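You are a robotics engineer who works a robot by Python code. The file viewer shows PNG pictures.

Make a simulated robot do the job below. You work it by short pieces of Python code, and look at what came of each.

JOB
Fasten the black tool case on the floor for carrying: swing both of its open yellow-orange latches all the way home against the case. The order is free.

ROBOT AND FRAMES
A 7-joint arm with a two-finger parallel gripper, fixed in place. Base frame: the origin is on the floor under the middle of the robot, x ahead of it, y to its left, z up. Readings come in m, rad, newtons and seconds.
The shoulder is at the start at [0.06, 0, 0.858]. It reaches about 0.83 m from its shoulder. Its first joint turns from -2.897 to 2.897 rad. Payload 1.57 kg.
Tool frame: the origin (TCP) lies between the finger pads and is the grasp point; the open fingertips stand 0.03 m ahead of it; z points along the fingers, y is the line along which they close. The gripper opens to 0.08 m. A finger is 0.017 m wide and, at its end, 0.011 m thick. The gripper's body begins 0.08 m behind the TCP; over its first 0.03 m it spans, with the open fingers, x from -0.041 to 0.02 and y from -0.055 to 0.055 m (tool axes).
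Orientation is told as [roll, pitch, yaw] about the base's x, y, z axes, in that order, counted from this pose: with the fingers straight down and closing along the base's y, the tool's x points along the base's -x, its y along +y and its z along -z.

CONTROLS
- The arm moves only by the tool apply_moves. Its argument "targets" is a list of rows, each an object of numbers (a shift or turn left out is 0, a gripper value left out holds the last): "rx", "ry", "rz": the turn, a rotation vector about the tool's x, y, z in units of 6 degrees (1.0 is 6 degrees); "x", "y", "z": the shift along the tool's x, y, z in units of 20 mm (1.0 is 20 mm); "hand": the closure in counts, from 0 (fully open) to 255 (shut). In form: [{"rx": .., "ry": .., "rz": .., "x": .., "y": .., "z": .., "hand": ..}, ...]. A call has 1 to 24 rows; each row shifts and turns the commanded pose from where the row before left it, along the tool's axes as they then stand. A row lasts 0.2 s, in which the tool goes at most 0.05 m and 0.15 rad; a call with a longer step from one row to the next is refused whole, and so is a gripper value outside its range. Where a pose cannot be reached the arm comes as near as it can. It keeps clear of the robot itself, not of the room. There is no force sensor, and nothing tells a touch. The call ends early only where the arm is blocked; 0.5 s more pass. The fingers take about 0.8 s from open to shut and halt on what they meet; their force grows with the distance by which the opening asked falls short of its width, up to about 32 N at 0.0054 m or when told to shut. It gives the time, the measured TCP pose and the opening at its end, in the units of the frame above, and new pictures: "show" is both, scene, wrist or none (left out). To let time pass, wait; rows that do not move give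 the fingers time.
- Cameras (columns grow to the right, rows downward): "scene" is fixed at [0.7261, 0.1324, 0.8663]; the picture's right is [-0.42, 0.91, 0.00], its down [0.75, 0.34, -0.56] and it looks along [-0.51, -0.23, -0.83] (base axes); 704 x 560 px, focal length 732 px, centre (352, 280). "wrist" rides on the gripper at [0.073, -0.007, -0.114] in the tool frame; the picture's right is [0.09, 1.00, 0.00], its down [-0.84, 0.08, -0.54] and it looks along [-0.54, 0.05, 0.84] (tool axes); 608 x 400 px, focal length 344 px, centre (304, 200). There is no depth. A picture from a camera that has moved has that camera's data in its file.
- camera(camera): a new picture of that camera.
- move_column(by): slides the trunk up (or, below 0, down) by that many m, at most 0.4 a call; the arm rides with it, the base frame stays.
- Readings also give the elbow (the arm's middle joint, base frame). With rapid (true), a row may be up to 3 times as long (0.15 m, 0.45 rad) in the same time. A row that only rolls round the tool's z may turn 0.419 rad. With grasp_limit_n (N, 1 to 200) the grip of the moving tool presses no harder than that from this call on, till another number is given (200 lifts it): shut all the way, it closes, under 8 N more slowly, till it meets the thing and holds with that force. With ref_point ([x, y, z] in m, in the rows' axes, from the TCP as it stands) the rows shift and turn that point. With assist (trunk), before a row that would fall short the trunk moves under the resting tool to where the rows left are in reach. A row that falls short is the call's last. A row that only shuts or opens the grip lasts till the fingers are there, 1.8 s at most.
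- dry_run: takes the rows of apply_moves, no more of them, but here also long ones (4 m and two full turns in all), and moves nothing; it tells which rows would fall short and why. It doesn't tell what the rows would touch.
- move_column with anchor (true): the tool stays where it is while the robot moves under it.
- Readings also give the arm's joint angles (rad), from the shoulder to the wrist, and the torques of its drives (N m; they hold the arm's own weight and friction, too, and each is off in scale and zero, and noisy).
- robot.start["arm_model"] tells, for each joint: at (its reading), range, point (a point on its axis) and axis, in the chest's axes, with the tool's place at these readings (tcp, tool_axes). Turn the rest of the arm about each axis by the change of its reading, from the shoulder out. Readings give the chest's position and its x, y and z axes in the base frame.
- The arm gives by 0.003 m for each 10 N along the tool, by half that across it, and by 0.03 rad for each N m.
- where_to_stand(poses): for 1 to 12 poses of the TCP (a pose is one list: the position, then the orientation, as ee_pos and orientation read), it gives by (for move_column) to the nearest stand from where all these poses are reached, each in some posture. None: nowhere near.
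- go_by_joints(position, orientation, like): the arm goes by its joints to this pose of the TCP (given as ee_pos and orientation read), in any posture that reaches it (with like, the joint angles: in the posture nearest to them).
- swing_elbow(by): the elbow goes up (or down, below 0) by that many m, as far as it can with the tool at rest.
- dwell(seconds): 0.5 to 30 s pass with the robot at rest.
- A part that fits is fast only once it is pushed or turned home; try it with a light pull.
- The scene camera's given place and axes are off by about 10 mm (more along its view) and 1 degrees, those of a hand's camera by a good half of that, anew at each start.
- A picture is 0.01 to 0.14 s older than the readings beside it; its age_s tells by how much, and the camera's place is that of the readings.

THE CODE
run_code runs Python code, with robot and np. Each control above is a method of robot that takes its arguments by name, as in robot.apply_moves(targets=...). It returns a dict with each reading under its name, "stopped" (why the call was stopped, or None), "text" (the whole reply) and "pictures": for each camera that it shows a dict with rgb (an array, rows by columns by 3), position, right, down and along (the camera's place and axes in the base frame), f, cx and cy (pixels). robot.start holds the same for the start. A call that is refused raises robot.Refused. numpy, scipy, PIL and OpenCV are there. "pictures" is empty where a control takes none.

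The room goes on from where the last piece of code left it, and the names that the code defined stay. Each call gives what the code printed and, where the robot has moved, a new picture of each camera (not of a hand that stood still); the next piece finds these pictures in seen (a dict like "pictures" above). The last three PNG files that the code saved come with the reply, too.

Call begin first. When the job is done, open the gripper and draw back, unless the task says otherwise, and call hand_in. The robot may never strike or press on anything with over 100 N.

Request:
begin()

```text
The code runs in /workdir/runs/start0.
time_s: 0.0
ee_pos: [0.2915, -0.2456, 0.4248]
orientation: [0.0, 0.0, -0.001]
grip_width: 0.0801
joint angles: [0.592, 0.07, 0.234, 1.902, -0.017, -1.97, -0.833]
joint torques: [-0.04, 5.96, -0.33, 4.39, -0.02, -0.02, 0.01]
elbow: [0.0981, -0.0321, 0.563]
trunk travel left (down, up): [-0.233, 0.757]
chest position: [0.0004, -0.0005, 0.8582]
chest axes: [[1.0, -0.0002, 0.0], [0.0002, 1.0, 0.0], [0.0, 0.0, 1.0]]
at 0 s; pictures: scene, wrist
```

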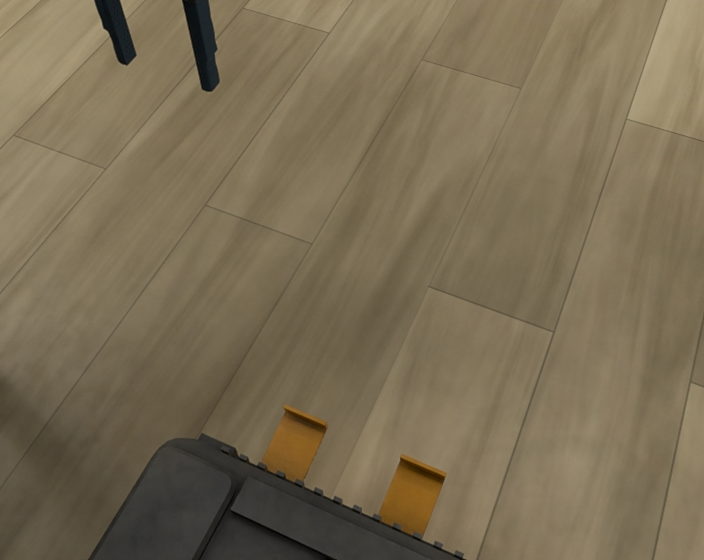

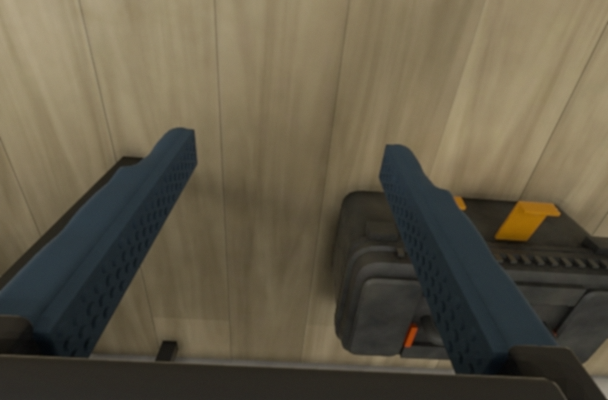

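```python
import numpy as np
from PIL import Image
s=robot.start
for k,v in s.items():
    if k!='pictures': print(k,v)
for c,p in s['pictures'].items():
    print(c,{k:v for k,v in p.items() if k!='rgb'})
    Image.fromarray(p['rgb']).resize((p['rgb'].shape[1]*2,p['rgb'].shape[0]*2),Image.LANCZOS).save(c+'0.png')
```

```text
stopped None
text time_s: 0.0
ee_pos: [0.2915, -0.2456, 0.4248]
orientation: [0.0, 0.0, -0.001]
grip_width: 0.0801
joint angles: [0.592, 0.07, 0.234, 1.902, -0.017, -1.97, -0.833]
joint torques: [-0.04, 5.96, -0.33, 4.39, -0.02, -0.02, 0.01]
elbow: [0.0981, -0.0321, 0.563]
trunk travel left (down, up): [-0.233, 0.757]
chest position: [0.0004, -0.0005, 0.8582]
chest axes: [[1.0, -0.0002, 0.0], [0.0002, 1.0, 0.0], [0.0, 0.0, 1.0]]
time_s 0.0
ee_pos [0.2915, -0.2456, 0.4248]
orientation [0.0, 0.0, -0.001]
grip_width 0.0801
joint angles [0.592, 0.07, 0.234, 1.902, -0.017, -1.97, -0.833]
joint torques [-0.04, 5.96, -0.33, 4.39, -0.02, -0.02, 0.01]
elbow [0.0981, -0.0321, 0.563]
trunk travel left (down, up) [-0.233, 0.757]
chest position [0.0004, -0.0005, 0.8582]
chest axes [[1.0, -0.0002, 0.0], [0.0002, 1.0, 0.0], [0.0, 0.0, 1.0]]
arm_model {'at': [0.59132, 0.06981, 0.23475, 1.90223, -0.01763, -1.96995, -0.83217], 'range': [[-2.86234, 2.86234], [-1.15192, 2.16421], [-2.56563, 2.56563], [0.03491, 2.56563], [-2.86234, 2.86234], [-2.00713, 2.00713], [-3.00197, 3.00197]], 'point': [[0.06, 0.0, 0.09], [0.06, 0.0, 0.0], [0.0652, -0.0035, -0.0898], [0.0978, -0.0339, -0.2972], [0.1657, -0.1076, -0.2878], [0.2922, -0.2466, -0.2085], [0.2922, -0.2466, -0.2785]], 'axis': [[0.0, 0.0, -1.0], [-0.5574, -0.8302, 0.0], [0.0579, -0.0389, -0.9976], [-0.7347, -0.6782, -0.0162], [0.6203, -0.6813, 0.3887], [-0.7395, -0.6732, 0.0], [0.0001, -0.0001, -1.0]], 'slides': [False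, False, False, False, False, False, False], 'tcp': [0.2922, -0.2466, -0.4335], 'tool_axes': [[-1.0, 0.0001, -0.0001], [0.0001, 1.0, -0.0001], [0.0001, -0.0001, -1.0]]}
scene {'position': array([0.7261, 0.1324, 0.8663]), 'right': array([-0.4164,  0.9092,  0.    ]), 'down': array([ 0.753 ,  0.3448, -0.5604]), 'along': array([-0.5095, -0.2333, -0.8282]), 'f': 731.6, 'cx': 352.0, 'cy': 280.0, 'age_s': 0.04}
wrist {'position': array([ 0.2191, -0.2516,  0.5383]), 'right': array([-9.130e-02,  9.958e-01, -6.000e-04]), 'down': array([0.8368, 0.077 , 0.5421]), 'along': array([ 0.5398,  0.049 , -0.8403]), 'f': 344.4, 'cx': 304.0, 'cy': 200.0, 'age_s': 0.048}
at 0 s; pictures: scene0.png, wrist0.png
```

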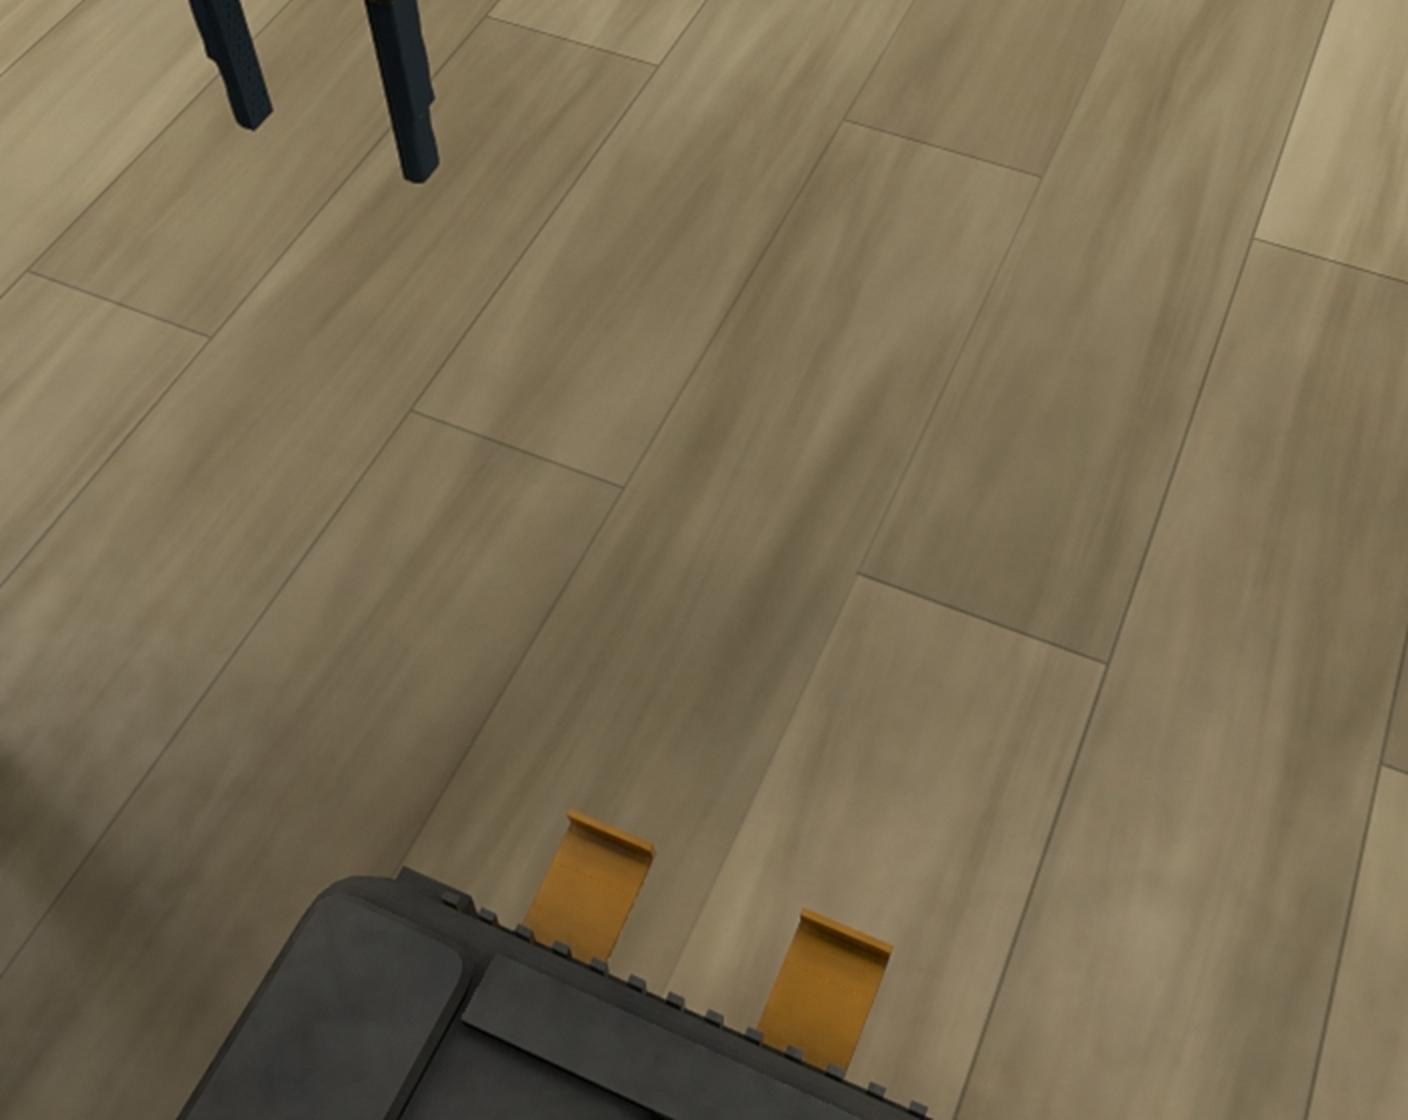

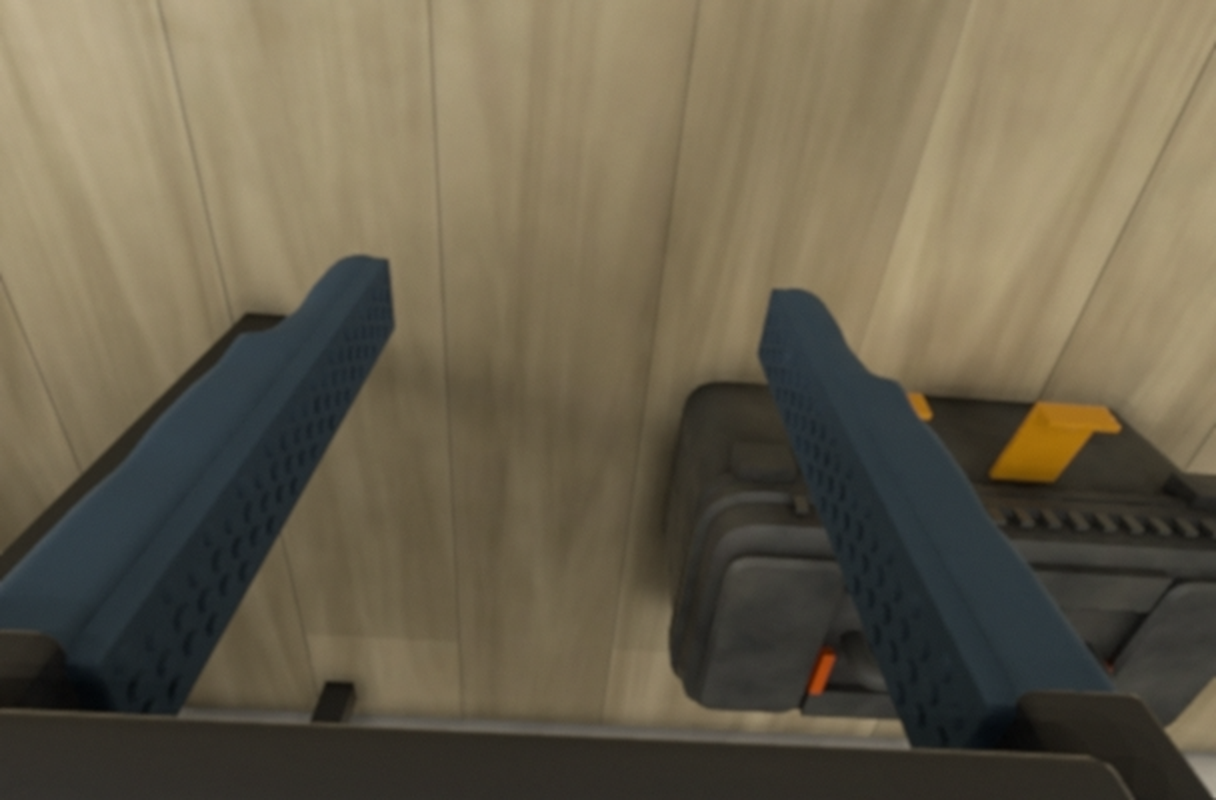

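```python
from scipy.spatial.transform import Rotation as Rot
import cv2
def ray(p,u,v):
    d=np.array(p['along'])+np.array(p['right'])*(u-p['cx'])/p['f']+np.array(p['down'])*(v-p['cy'])/p['f']
    return np.array(p['position']),d/np.linalg.norm(d)
def tri(*obs):
    A=np.zeros((3,3));b=np.zeros(3);rs=[]
    for p,u,v in obs:
        o,d=ray(p,u,v);M=np.eye(3)-np.outer(d,d);A+=M;b+=M@o;rs.append((o,M))
    X=np.linalg.solve(A,b)
    return X.round(4),[round(float(np.linalg.norm(M@(X-o))),4) for o,M in rs]
def proj(p,X):
    d=np.array(X)-p['position'];z=d@p['along']
    return np.array([p['cx']+p['f']*(d@p['right'])/z,p['cy']+p['f']*(d@p['down'])/z])
def onz(p,u,v,z):
    o,d=ray(p,u,v);return (o+d*(z-o[2])/d[2]).round(4)
S0=s['pictures']['scene'];W0=s['pictures']['wrist']
print(tri((S0,401.5,455),(W0,524,211)))
print(tri((S0,446,474),(W0,560,215)))
print(tri((S0,327,425),(W0,466,209)))
print(onz(W0,345,193,0),onz(W0,555,204,0),onz(W0,170,343,0),onz(W0,125,158,0))
print(proj(S0,[0.2915,-0.2456-0.045,0.3948]),proj(S0,[0.2915,-0.2456+0.045,0.3948]))
```

```text
(array([0.4588, 0.0681, 0.1525]), [0.0028, 0.0028])
(array([0.4591, 0.1165, 0.1555]), [0.0034, 0.0034])
(array([ 0.4617, -0.0135,  0.155 ]), [0.0034, 0.0034])
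[ 0.5428 -0.1467  0.    ] [0.5307 0.2488 0.    ] [ 1.0268 -0.5199  0.    ] [ 0.5074 -0.5355  0.    ]
[142.36145455  64.95490435] [222.78846488  91.32866121]
at 0 s; pictures: none, as the robot has not moved
```

```python
R0=np.diag([-1.,1,-1])
def Rof(o): return Rot.from_euler('xyz',o).as_matrix()@R0
last=s
def pose(): return np.array(last['ee_pos']),Rof(last['orientation'])
def rows_to(p0,Ra,p1,Rb,step=0.03,astep=0.1,hand=None,n=None):
    rv=Rot.from_matrix(Ra.T@Rb).as_rotvec()
    if n is None: n=max(1,int(np.ceil(np.linalg.norm(p1-p0)/step)),int(np.ceil(np.linalg.norm(rv)/astep)))
    rows=[];R=Ra.copy()
    for i in range(n):
        d=R.T@((p1-p0)/n)/0.02; r=rv/n/np.radians(6)
        row=dict(x=float(d[0]),y=float(d[1]),z=float(d[2]),rx=float(r[0]),ry=float(r[1]),rz=float(r[2]))
        if hand is not None: row['hand']=hand
        rows.append(row);R=R@Rot.from_rotvec(rv/n).as_matrix()
    return rows
def rep(r):
    print('t',r['time_s'],'pos',r['ee_pos'],'ori',r['orientation'],'w',r['grip_width'],'stop',r['stopped'],'\n  q',r['joint angles'],'tau',r['joint torques'],'elbow',r['elbow'],'chest',r['chest position'][2])
def go(p,o=None,step=0.03,astep=0.1,hand=None,show='none',dry=False,**kw):
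    global last
    p0,Ra=pose(); Rb=Ra if o is None else (Rof(o) if np.shape(o)==(3,) else o)
    rows=rows_to(p0,Ra,np.array(p,float),Rb,step,astep,hand)
    if dry:
        print(robot.dry_run(targets=rows)['text']);return
    for i in range(0,len(rows),24):
        last=robot.apply_moves(targets=rows[i:i+24],show=show,**kw)
        if last['stopped']: break
    rep(last);return last
def save(p,name,box=None,k=2):
    im=Image.fromarray(p['rgb'])
    if box: im=im.crop(box)
    im.resize((im.width*k,im.height*k),Image.LANCZOS).save(name)
print(robot.where_to_stand(poses=[[0.33,0.03,0.28,0,0,0],[0.45,0.09,0.12,0,-0.8,0],[0.5,-0.04,0.2,0,-0.8,0]])['text'])
go([0.33,0.03,0.32],[0,0,0],dry=True)
```

```text
by: -0.2
every row is in reach
at 0 s; pictures: scene, wrist
```

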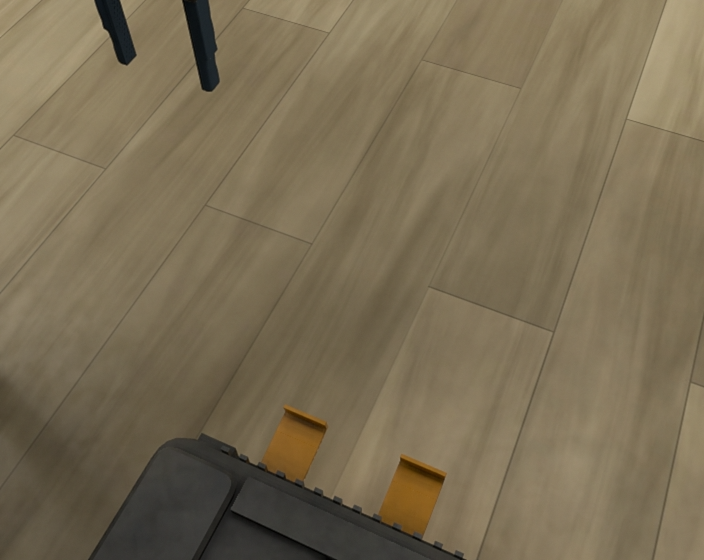

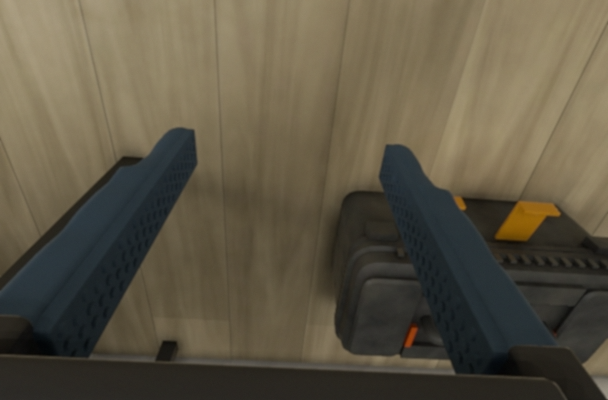

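```python
go([0.33,0.03,0.32],[0,0,0])
last=robot.move_column(by=-0.15,anchor=True);rep(last)
W1=robot.camera(camera='wrist')['pictures']['wrist'];save(W1,'w1.png')
```

```text
t 2.5 pos [0.3293, 0.029, 0.3195] ori [-0.001, 0.0, -0.001] w 0.0801 stop None 
  q [0.223, -0.209, -0.272, 1.826, -0.058, -1.625, 0.04] tau [0.1, 3.16, -0.26, 4.62, 0.06, 0.05, 0.0] elbow [0.0294, 0.0162, 0.5606] chest 0.8582
t 4.5 pos [0.3299, 0.0273, 0.321] ori [0.0, 0.0, -0.001] w 0.0801 stop None 
  q [0.237, -0.166, -0.307, 2.126, -0.054, -1.967, 0.045] tau [0.08, 3.63, -0.24, 4.12, -0.03, 0.04, 0.04] elbow [0.043, 0.0139, 0.4554] chest 0.7579
at 5 s; pictures: scene, wrist, w1.png
```

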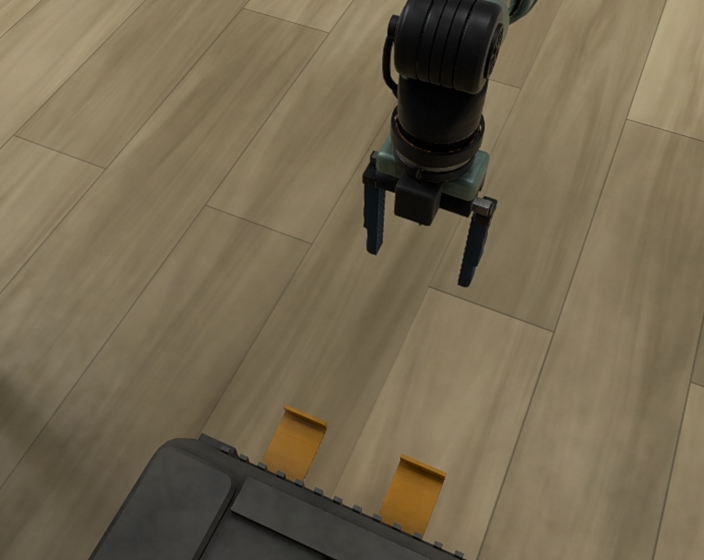

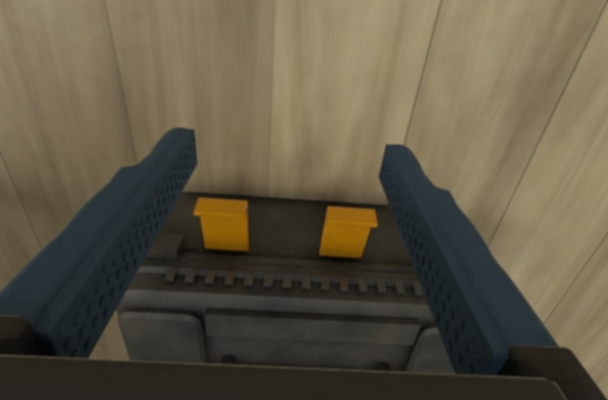

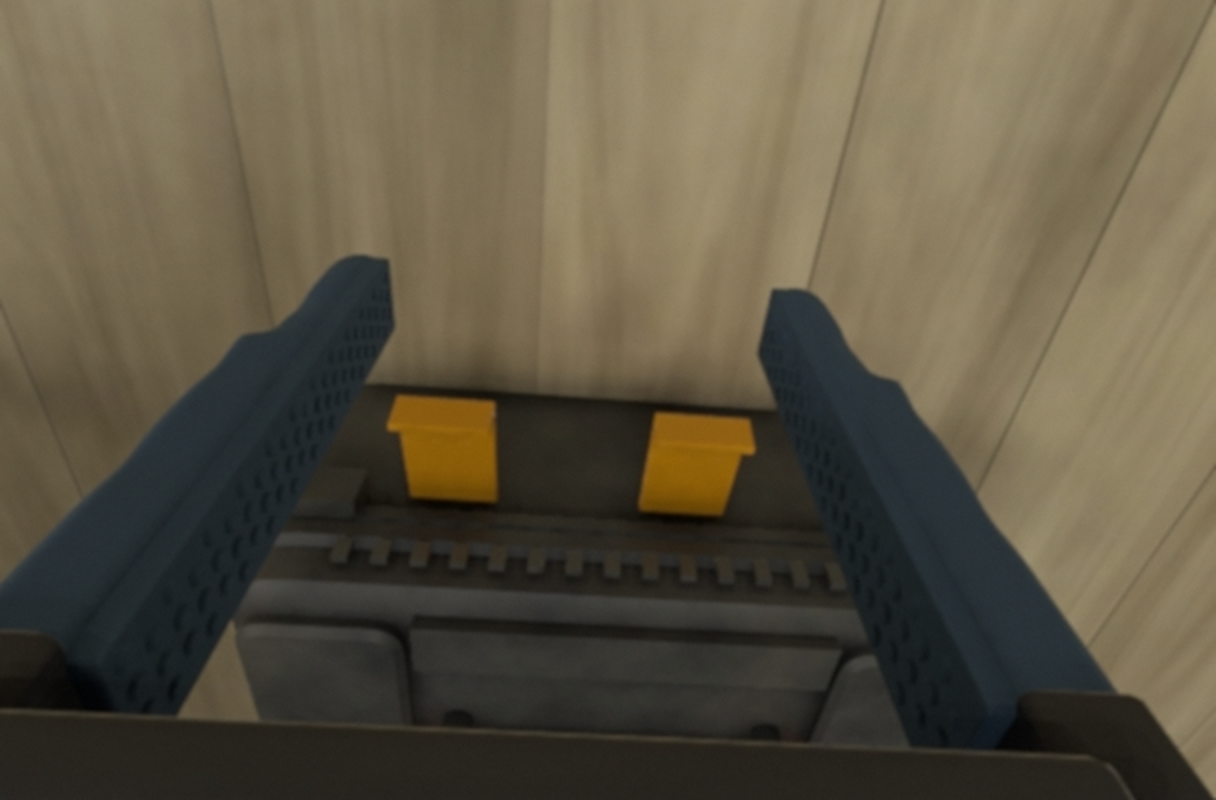

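```python
go([0.35,0.03,0.26],[0,-0.45,0])
last=robot.move_column(by=-0.11,anchor=True);rep(last)
W2=robot.camera(camera='wrist')['pictures']['wrist']
go([0.38,0.03,0.19],[0,-0.6,0])
W3=robot.camera(camera='wrist')['pictures']['wrist']
save(W2,'w2.png');save(W3,'w3.png')
```

```text
t 6.0 pos [0.3509, 0.0312, 0.2593] ori [0.006, -0.45, -0.001] w 0.0801 stop None 
  q [0.209, -0.48, -0.23, 2.082, -0.098, -1.164, -0.01] tau [-0.06, 1.32, -0.88, 4.99, 0.04, 0.38, 0.0] elbow [-0.0488, 0.0303, 0.4791] chest 0.758
t 8.2 pos [0.352, 0.0325, 0.2602] ori [0.006, -0.45, -0.001] w 0.0801 stop None 
  q [0.213, -0.417, -0.286, 2.419, -0.12, -1.564, -0.002] tau [-0.01, 1.46, -0.67, 4.51, 0.01, 0.51, 0.02] elbow [-0.0304, 0.0283, 0.3604] chest 0.647
t 9.2 pos [0.3791, 0.0282, 0.1869] ori [-0.004, -0.6, 0.004] w 0.0801 stop None 
  q [0.206, -0.482, -0.23, 2.159, -0.101, -1.089, -0.017] tau [-0.11, 0.82, -0.77, 5.32, -0.02, 0.5, 0.02] elbow [-0.0481, 0.0312, 0.3689] chest 0.647
at 9 s; pictures: scene, wrist, w2.png, w3.png
```

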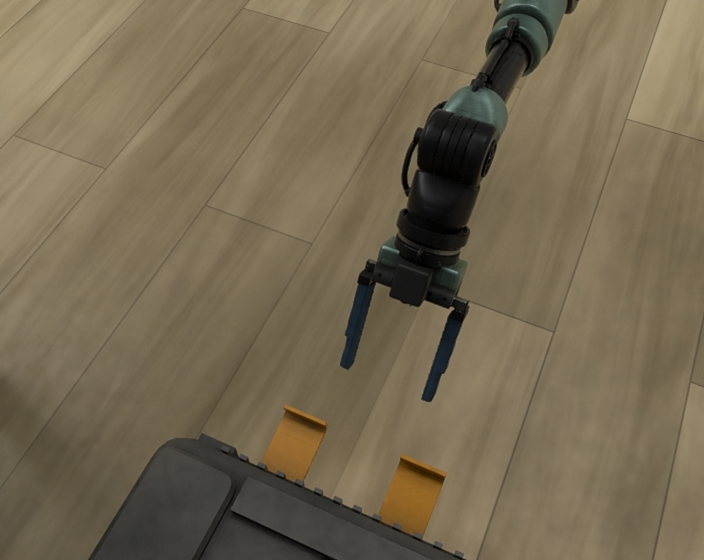

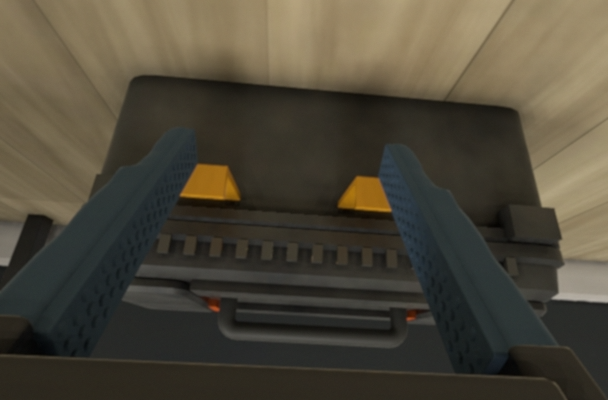

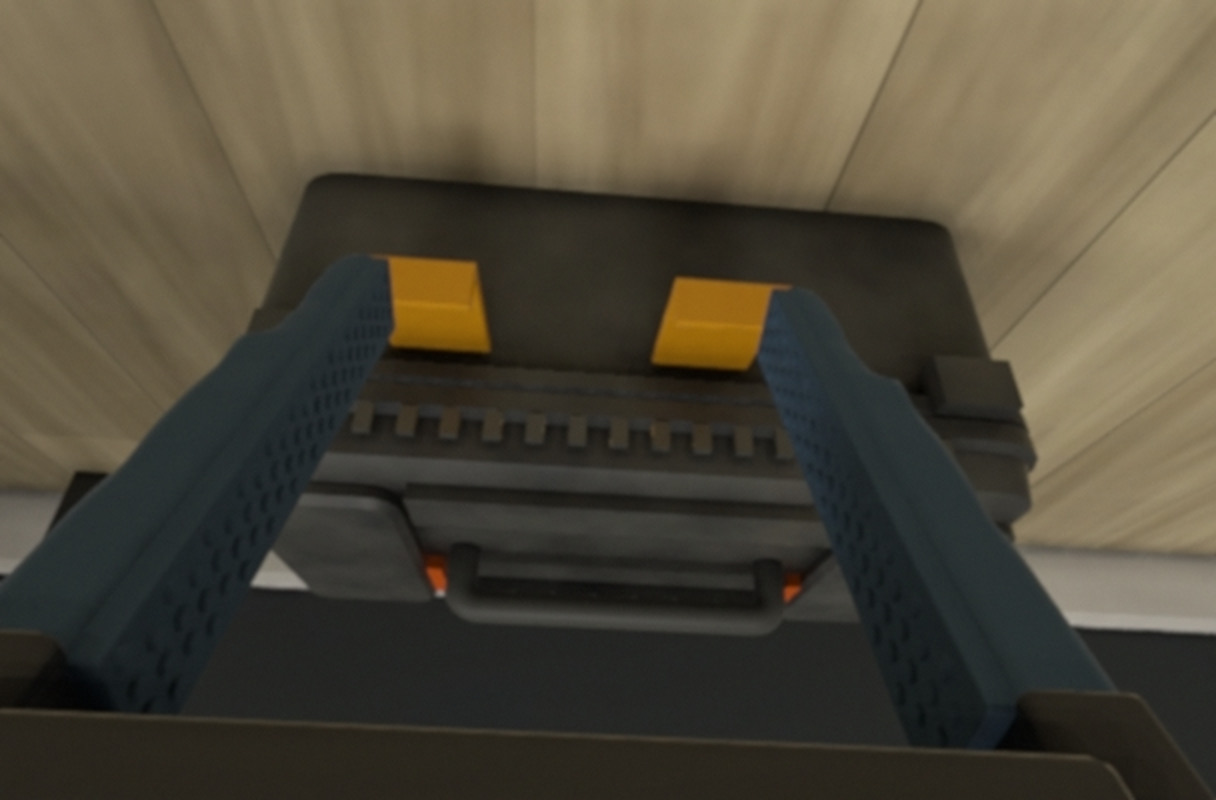

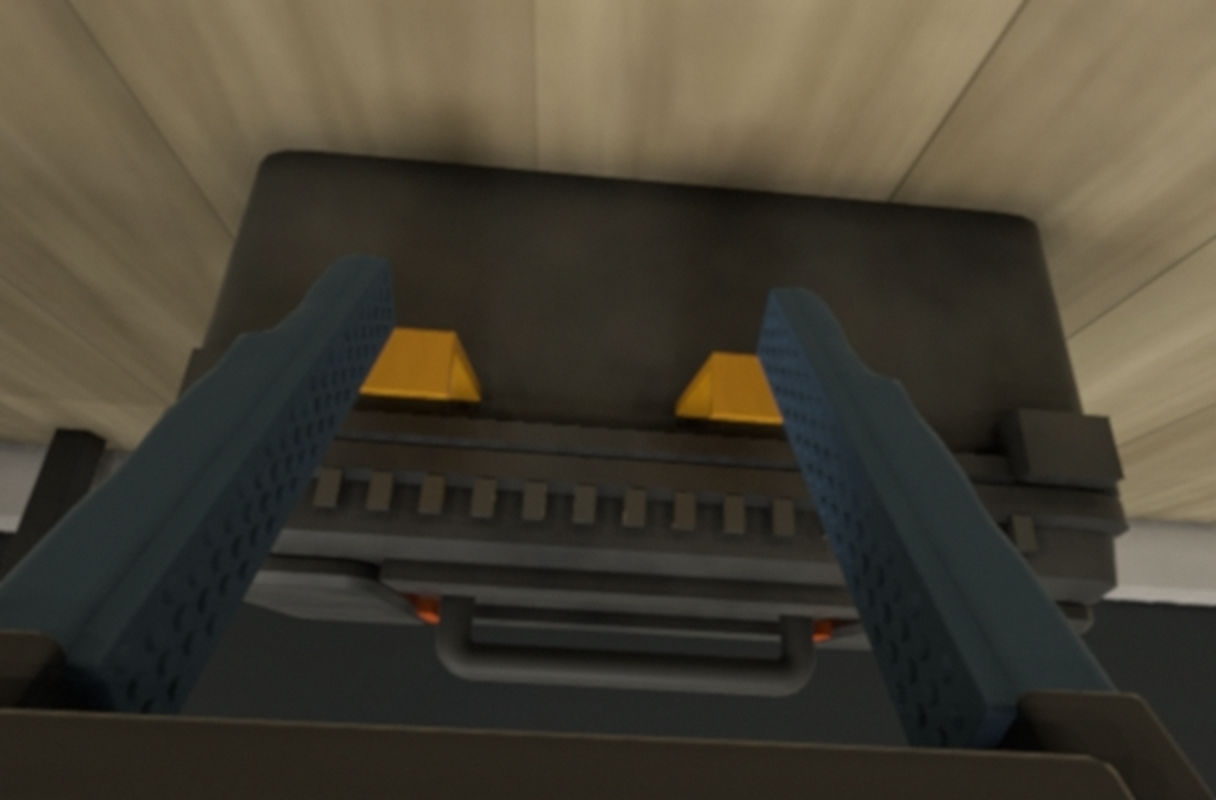

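```python
def T(*a): return tri(*[(p,u/2,v/2) for p,u,v in a])
print('A hinge',T((W1,497,503),(W2,490,353),(W3,481,402)))
print('A tip',T((W1,495,401),(W2,476,262),(W3,455,331)))
print('A lip',T((W1,493,432),(W2,468,308),(W3,447,399)))
print('B hinge',T((W1,640,511),(W2,652,363),(W3,676,415)))
print('B tip',T((W1,655,413),(W2,677,278),(W3,713,352)))
print('B lip',T((W1,661,446),(W2,676,324),(W3,712,419)))
print('B hinge outer',T((W1,723,517),(W2,747,370),(W0,1055,482)))
print('tooth top',T((W1,574,576),(W2,577,446),(W3,585,523)))
print('floor edge',onz(W3,300/2,152/2,0),onz(W3,1000/2,212/2,0))
print('block',T((W2,1020,414),(W3,1122,480)))
for n,p in (('w1',W1),('w2',W2),('w3',W3)):
    im=p['rgb'].astype(float);im=(255*(im/255)**0.6).astype(np.uint8)
    save({'rgb':im},n+'.png',(160,110,440,330),4)
```

```text
A hinge (array([ 0.5326, -0.0177,  0.1264]), [0.0014, 0.0021, 0.0009])
A tip (array([ 0.4568, -0.0182,  0.1329]), [0.0013, 0.0017, 0.0007])
A lip (array([ 0.4594, -0.0174,  0.156 ]), [0.0027, 0.0027, 0.001])
B hinge (array([0.5322, 0.067 , 0.1252]), [0.0013, 0.0024, 0.0011])
B tip (array([0.457 , 0.0667, 0.1323]), [0.0009, 0.0017, 0.001])
B lip (array([0.4618, 0.0678, 0.1541]), [0.0019, 0.0029, 0.0012])
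B hinge outer (array([0.5229, 0.1149, 0.1326]), [0.0031, 0.0033, 0.0017])
tooth top (array([0.5372, 0.0305, 0.1747]), [0.0012, 0.0024, 0.0012])
floor edge [ 0.5347 -0.1244  0.    ] [0.5285 0.2337 0.    ]
block (array([0.5165, 0.2517, 0.1465]), [0.002, 0.002])
at 9 s; pictures: w1.png, w2.png, w3.png
```

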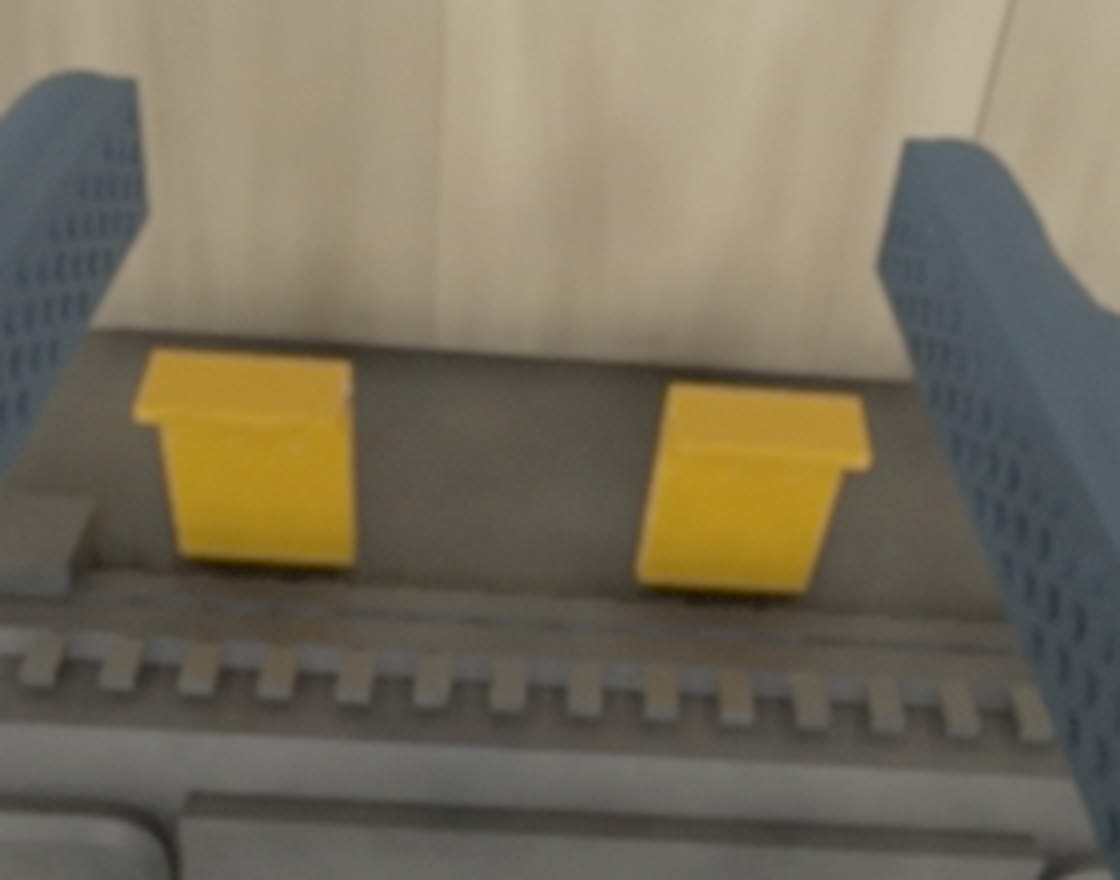

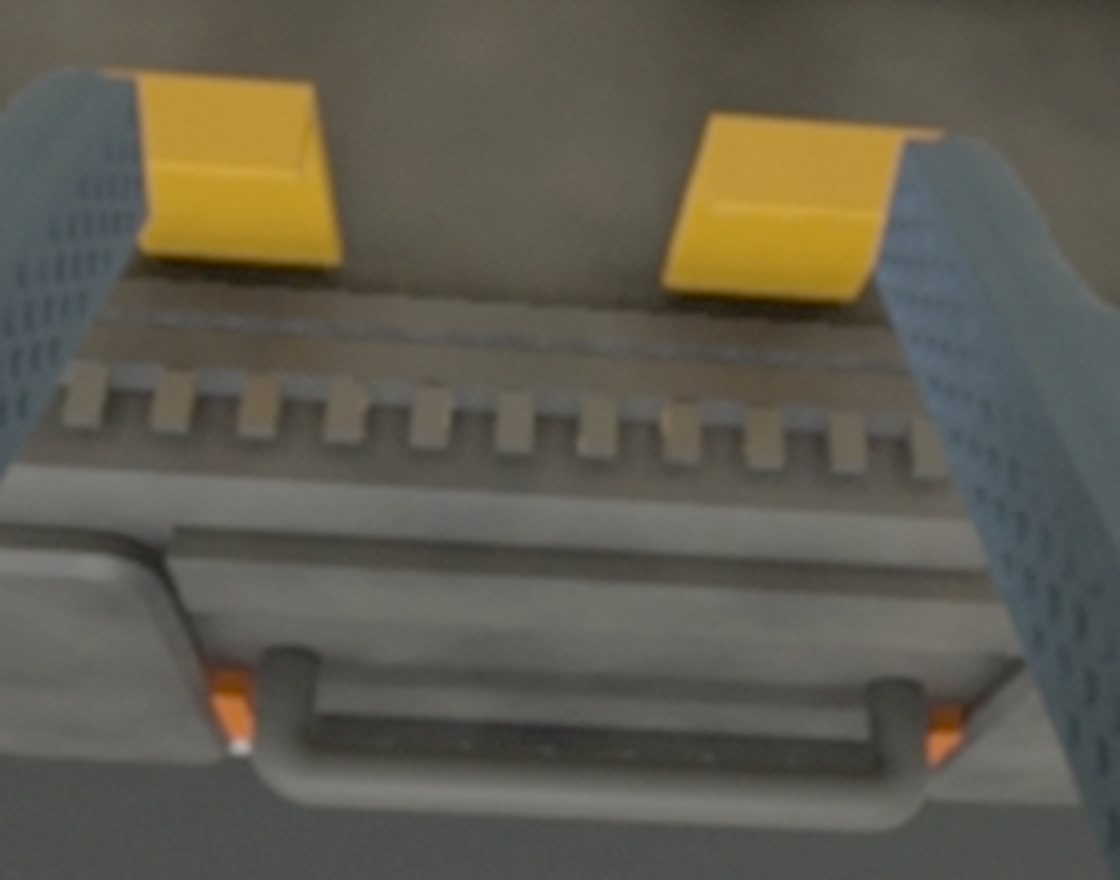

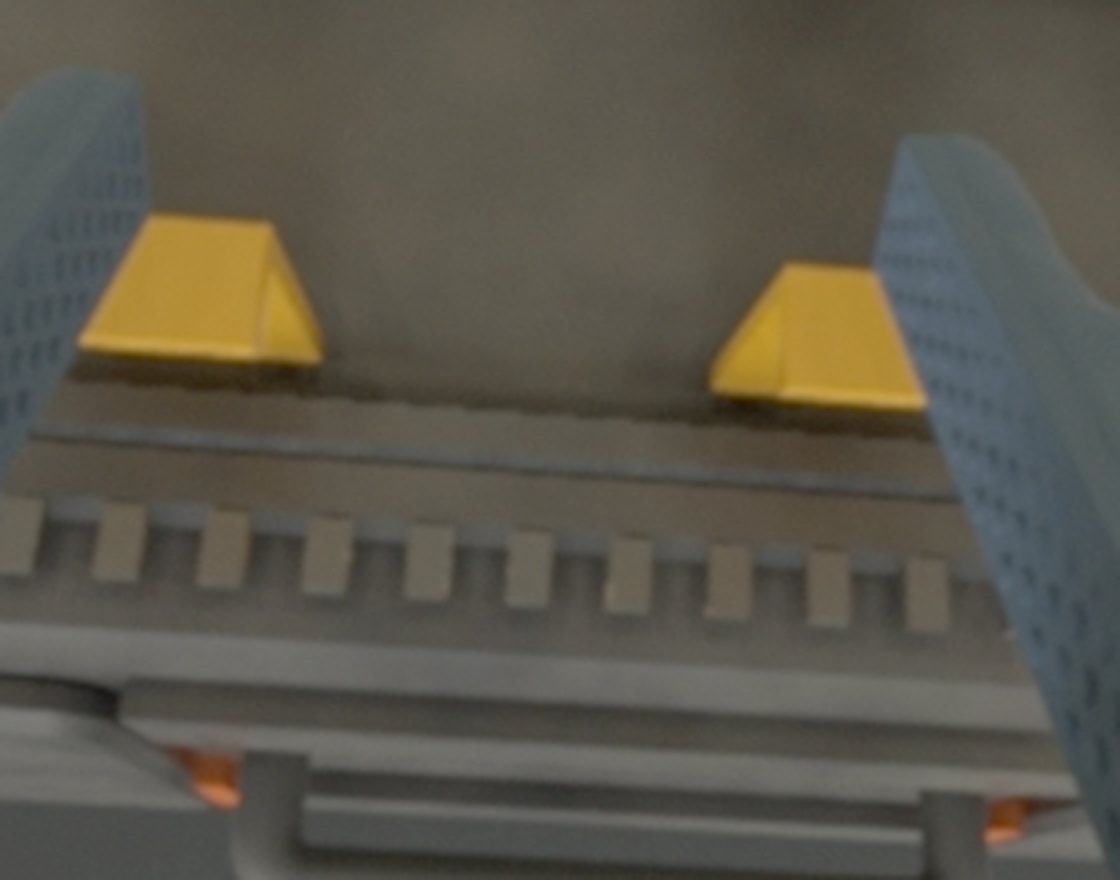

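```python
p,R=pose()
def tool_on_y(P,u,v,y,p,R):
    o,d=ray(P,u,v);o=R.T@(o-p);d=R.T@d
    return (o+d*(y-o[1])/d[1]).round(4)
for u,v,y in ((387,260,-.04),(394,328,-.04),(773,290,.04),(759,353,.04)):
    print(tool_on_y(W3,u/2,v/2,y,p,R))
PIT=-1.1
Rw=Rof([0,PIT,0]);CP=np.array([-0.0085,0,0.03])
def tcp_for(c,R=Rw): return np.array(c)-R@CP
HX,HZ=0.529,0.124
def arc(th,y,r=0.056): 
    th=np.radians(th);return np.array([HX-r*np.cos(th),y,HZ+r*np.sin(th)])
def path(pts,Rb,step=0.008,hand=None):
    p0,Ra=pose();rows=[]
    for q in pts:
        rows+=rows_to(p0,Ra,q,Rb,step,0.1,hand);p0=q;Ra=Rb
    return rows
for y in (0.091,-0.042):
    pts=[tcp_for([0.42,y,0.10]),tcp_for([0.476,y,0.10])]+[tcp_for(arc(t,y)) for t in (0,30,60,95)]
    print(robot.dry_run(targets=path(pts,Rw,0.04))['text'])
```

```text
[ 0.0257 -0.04   -0.0004]
[ 0.0121 -0.04    0.0003]
[0.0099 0.04   0.0396]
[-0.007   0.04    0.0387]
every row is in reach
every row is in reach
at 9 s; pictures: scene, wrist
```

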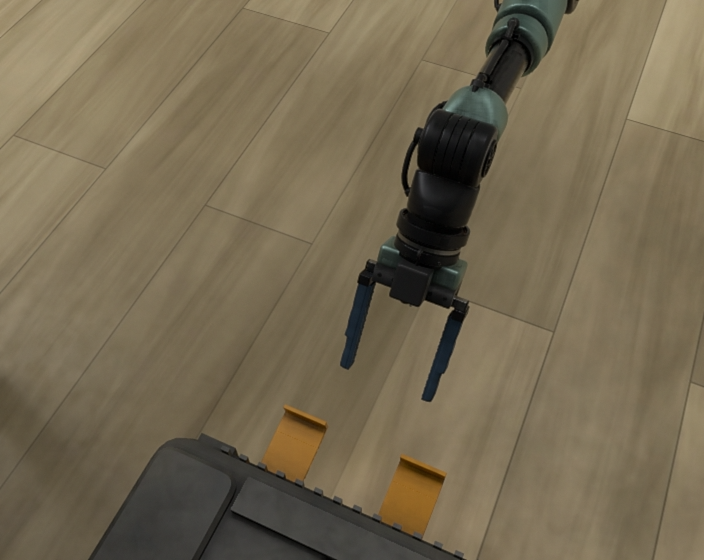

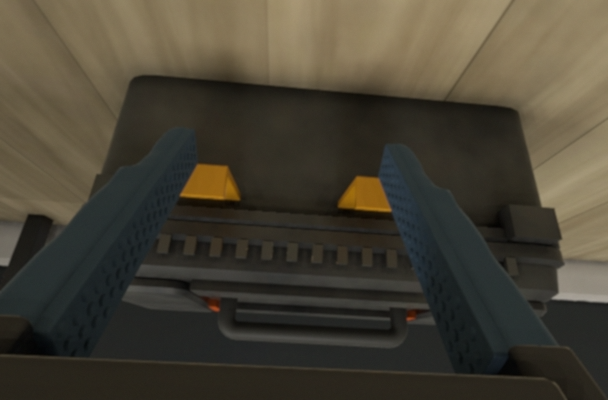

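```python
go([0.36,0.06,0.16],[0,-0.8,0],hand=255)
go(tcp_for([0.42,0.094,0.095]),Rw,hand=255,show='both')
W4=last['pictures']['wrist'];S4=last['pictures']['scene'];P4=pose()
save(W4,'w.png');save(S4,'s.png',(220,280,560,560),4)
```

```text
t 10.3 pos [0.359, 0.0601, 0.1609] ori [-0.005, -0.803, 0.0] w 0.0 stop None 
  q [0.208, -0.654, -0.286, 2.054, -0.241, -0.621, 0.086] tau [-0.19, -0.29, -0.99, 5.1, -0.09, 0.61, 0.06] elbow [-0.0933, 0.0418, 0.3939] chest 0.647
t 11.4 pos [0.3893, 0.0949, 0.1026] ori [0.01, -1.102, -0.01] w 0.0 stop None 
  q [0.56, -0.585, -0.466, 1.548, -0.457, 0.068, 0.164] tau [-0.27, -1.45, -1.58, 4.19, -0.04, 0.91, 0.0] elbow [-0.0537, 0.0863, 0.3813] chest 0.647
at 11 s; pictures: scene, wrist, w.png, s.png
```

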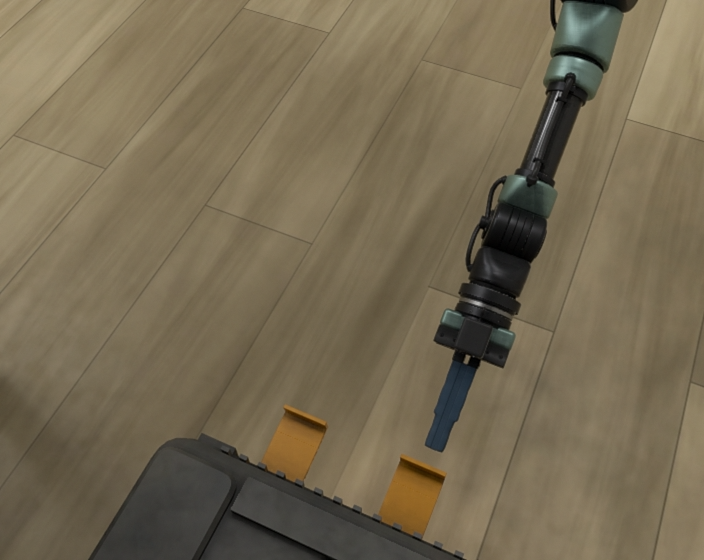

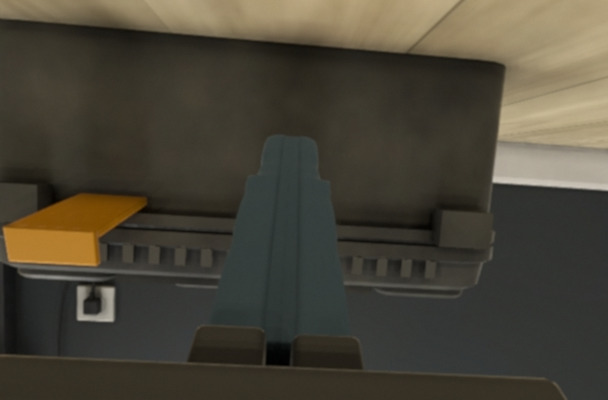

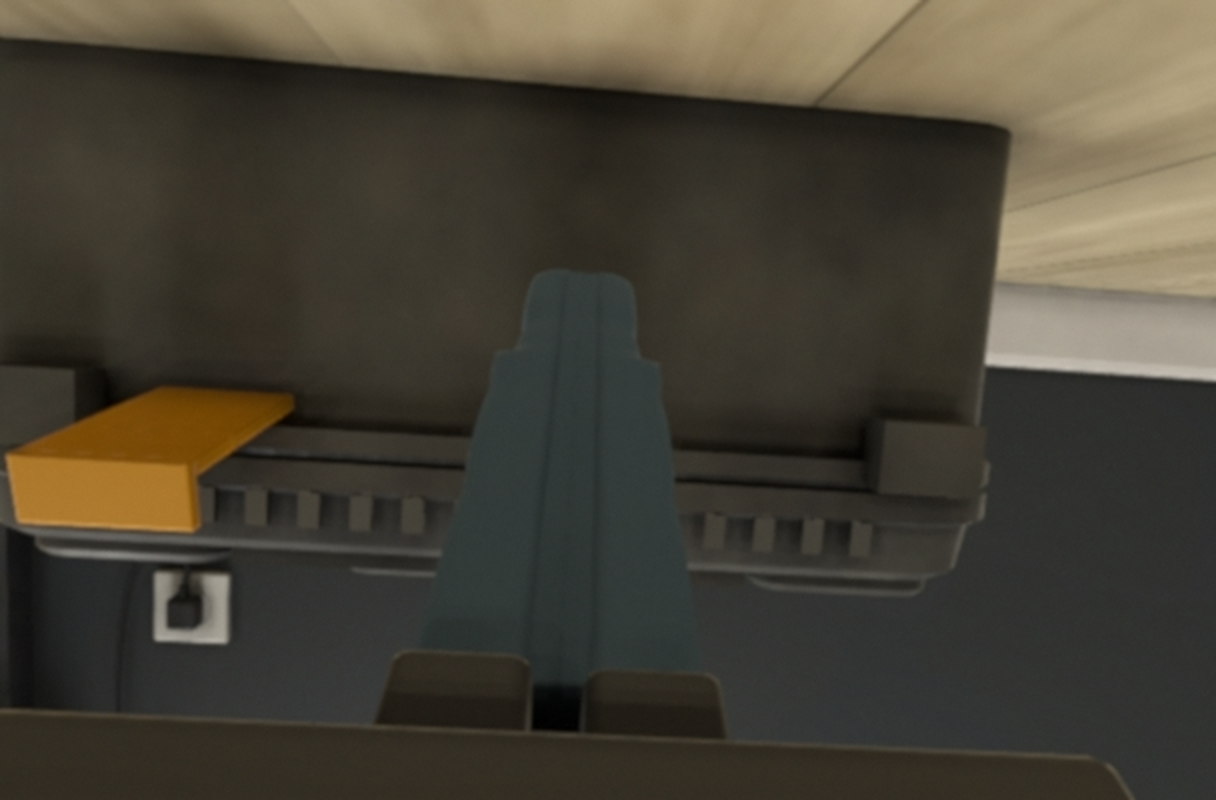

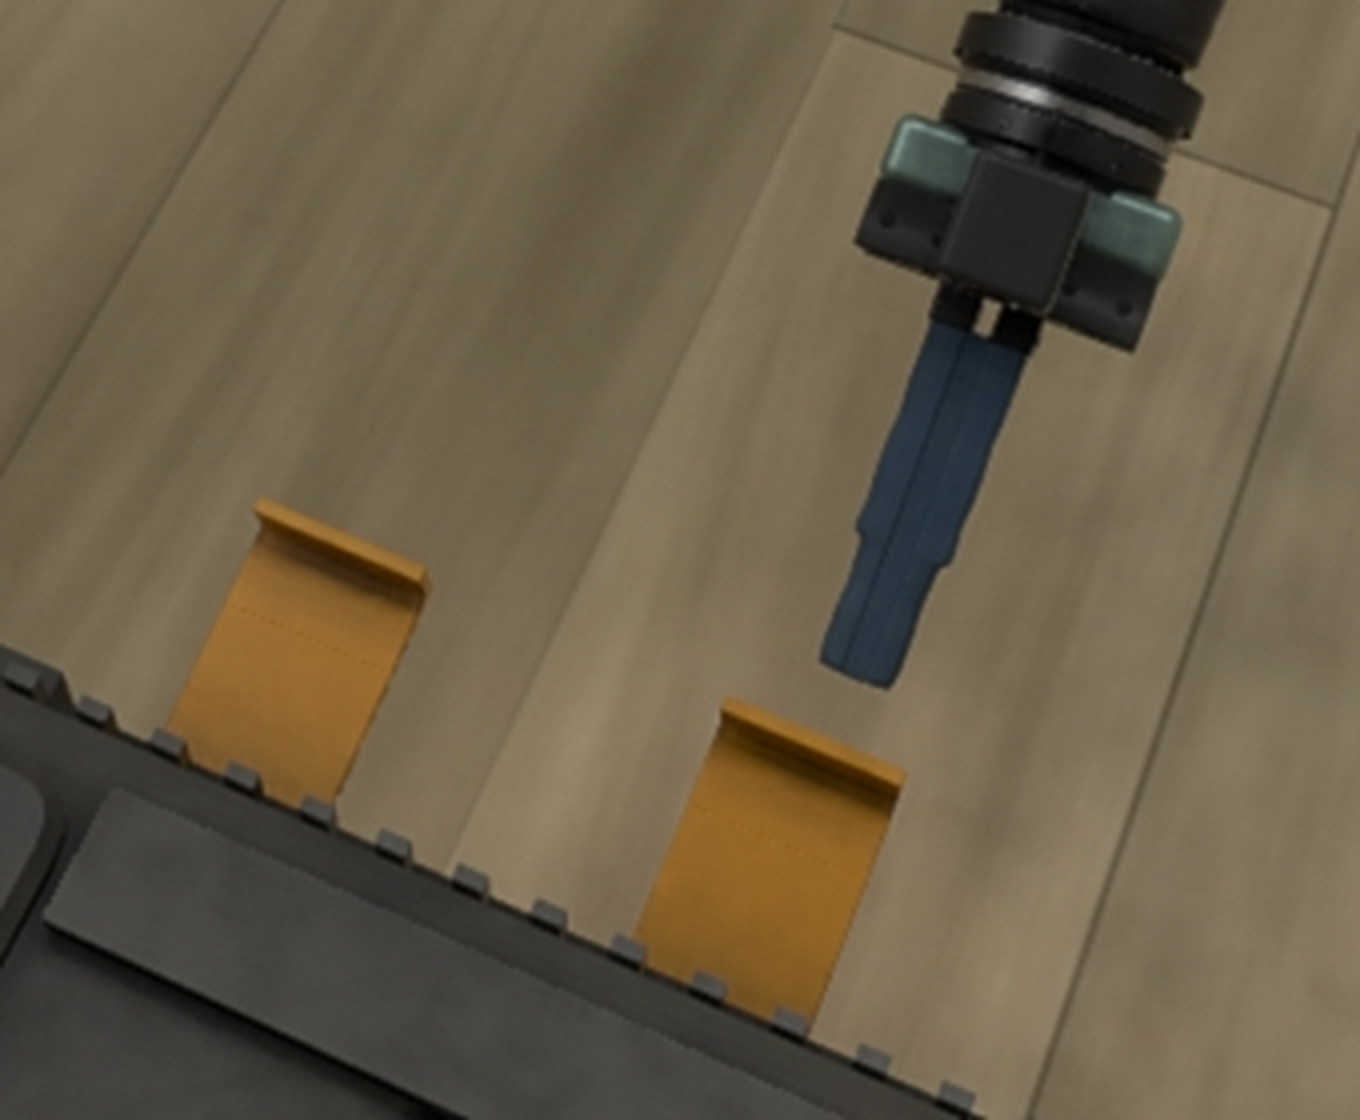

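```python
from scipy.optimize import least_squares
def sc(u,v): return (220+u/4-0.0,280+v/4-0.0)
def h(u,v): return (u/2,v/2)
obs={
'Ahin':[(W1,h(497,503)),(W2,h(490,353)),(W3,h(481,402)),(W4,h(294,411))],
'Atip':[(W1,h(495,401)),(W2,h(476,262)),(W3,h(455,331)),(W4,h(191,463))],
'Atip2':[(W1,h(397,396)),(W4,h(6,455))],
'Alip':[(W1,h(493,429)),(W2,h(468,305)),(W3,h(447,397)),(W4,h(194,532)),(S4,sc(427,570))],
'Alip2':[(W1,h(388,427)),(W4,h(17,524)),(S4,sc(260,498))],
'Bhin':[(W1,h(640,511)),(W2,h(652,363)),(W3,h(676,415)),(W0,h(990,478))],
'Btip':[(W1,h(655,413)),(W2,h(677,278)),(W3,h(713,352)),(W0,h(1037,403))],
'Blip':[(W2,h(676,322)),(W3,h(712,417)),(S4,sc(727,697))],
'Blip2':[(W1,h(755,450)),(W0,h(1120,428)),(S4,sc(907,773))],
'block':[(W2,h(1020,414)),(W3,h(1122,480)),(W4,h(984,499))],
}
names=list(obs)
def adj(P,c):
    M=np.stack([P['right'],P['down'],P['along']],1)
    M2=M@Rot.from_rotvec(c[3:]).as_matrix()
    Q=dict(P);Q['position']=P['position']+M@c[:3];Q['right'],Q['down'],Q['along']=M2.T
    return Q
def isS(P): return P['f']>500
p0_,R0_=np.array(s['ee_pos']),Rof(s['orientation'])
known=[(W0,h(387,260),p0_+R0_@[0.0085,-0.04,0.03]),(W0,h(394,328),p0_+R0_@[-0.0085,-0.04,0.03]),
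       (W0,h(773,290),p0_+R0_@[0.0085,0.04,0.03]),(W0,h(759,353),p0_+R0_@[-0.0085,0.04,0.03]),
       (S4,sc(855,676),P4[0]+P4[1]@[-0.0085,0,0.03])]
def res(x):
    cw,cs=x[:6],x[6:12];r=[]
    for i,n in enumerate(names):
        for P,uv in obs[n]: r+=list(proj(adj(P,cs if isS(P) else cw),x[12+3*i:15+3*i])-uv)
    for P,uv,X in known: r+=list((proj(adj(P,cs if isS(P) else cw),X)-uv)/1.5)
    r+=list(cw/np.array([.004,.004,.007,.008,.008,.008]))+list(cs/np.array([.008,.008,.014,.014,.014,.014]))
    return np.array(r)
x0=np.concatenate([np.zeros(12)]+[tri(*[(P,*uv) for P,uv in obs[n]])[0] for n in names])
f=least_squares(res,x0,x_scale=0.01)
print(f.x[:12].round(4));print(np.round(f.fun,1))
for i,n in enumerate(names): print(n,x0[12+3*i:15+3*i],f.x[12+3*i:15+3*i].round(4))
CW,CS=f.x[:6],f.x[6:12]
```

```text
[ 0.0042  0.0023  0.0124 -0.0021  0.0053  0.009   0.0033  0.0021  0.0141
 -0.0041  0.0035 -0.0009]
[-0.6 -0.4  0.5  0.8 -0.1 -0.4  0.1  0.1 -0.6  0.5  0.8  0.9  1.  -0.4
 -1.1 -0.1 -0.3 -0.2  0.2  0.  -2.5  0.5  1.6  1.6  0.7 -1.5 -0.7  0.3
  0.7  0.  -1.  -0.9  0.5  0.2  0.   0.2 -0.9 -0.2  0.8  0.9 -0.1 -0.6
  0.2 -0.2 -0.4 -0.2  0.4  0.7  0.1 -0.1 -0.3 -0.6  0.8  1.1 -0.2 -0.8
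 -0.4 -0.5 -0.6 -0.2  0.4  0.2  0.2  0.2  3.8 -0.5  0.   0.2 -3.  -1.1
  0.5 -0.9  0.3  1.1  0.2 -0.8 -0.7  1.6 -0.6  0.1  1.1  0.6  1.8 -0.3
  0.7  1.1  0.4  0.3  1.  -0.3  0.2 -0.1]
Ahin [ 0.5292 -0.0179  0.1286] [ 0.5305 -0.0092  0.1298]
Atip [ 0.4548 -0.018   0.1346] [ 0.459  -0.0094  0.1354]
Atip2 [ 0.4556 -0.0685  0.1364] [ 0.4587 -0.0574  0.1361]
Alip [ 0.4594 -0.018   0.155 ] [ 0.4616 -0.0095  0.1561]
Alip2 [ 0.4608 -0.0676  0.1568] [ 0.4623 -0.0575  0.1566]
Bhin [0.5259 0.0666 0.1296] [0.5314 0.0719 0.1288]
Btip [0.452  0.0663 0.1371] [0.4583 0.0715 0.1364]
Blip [0.4599 0.0665 0.1538] [0.4612 0.0713 0.157 ]
Blip2 [0.4585 0.1165 0.1559] [0.4614 0.1193 0.158 ]
block [0.5218 0.2573 0.1436] [0.5256 0.2584 0.1465]
at 11 s; pictures: none, as the robot has not moved
```

```python
HX,HZ=0.531,0.126
YB,YA=0.095,-0.033
def run(pts,step=0.006,Rb=None,show='both'):
    global last
    rows=path(pts,Rw if Rb is None else Rb,step,255)
    for i in range(0,len(rows),24):
        last=robot.apply_moves(targets=rows[i:i+24],show=show if i+24>=len(rows) else 'none')
        if last['stopped']: break
    rep(last);p,R=pose();print('  tip',(p+R@CP).round(4))
def look():
    save(seen_now('scene'),'s.png',(220,330,560,560),4)
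def seen_now(c):
    return last['pictures'][c] if c in last['pictures'] else robot.camera(camera=c)['pictures'][c]
run([tcp_for([0.476,YB,0.10])],0.012,show='none')
run([tcp_for(arc(t,YB)) for t in (-10,0,10,20,30,40)])
look()
```

```text
t 12.8 pos [0.4471, 0.0951, 0.1055] ori [0.001, -1.092, 0.001] w 0.0 stop None 
  q [0.71, -0.447, -0.637, 1.47, -0.449, -0.026, 0.161] tau [-0.58, 0.06, -1.61, 4.61, 0.06, 0.77, 0.1] elbow [-0.0079, 0.0836, 0.3662] chest 0.647
  tip [0.4776 0.0952 0.0992]
t 15.6 pos [0.4575, 0.0943, 0.1677] ori [-0.002, -1.101, 0.004] w 0.0 stop None 
  q [0.565, -0.475, -0.592, 1.724, -0.408, -0.23, 0.155] tau [-0.15, 0.76, -1.92, 4.8, 0.02, 0.9, 0.05] elbow [-0.0256, 0.0758, 0.3696] chest 0.647
  tip [0.4881 0.0944 0.1617]
at 16 s; pictures: scene, wrist, s.png
```

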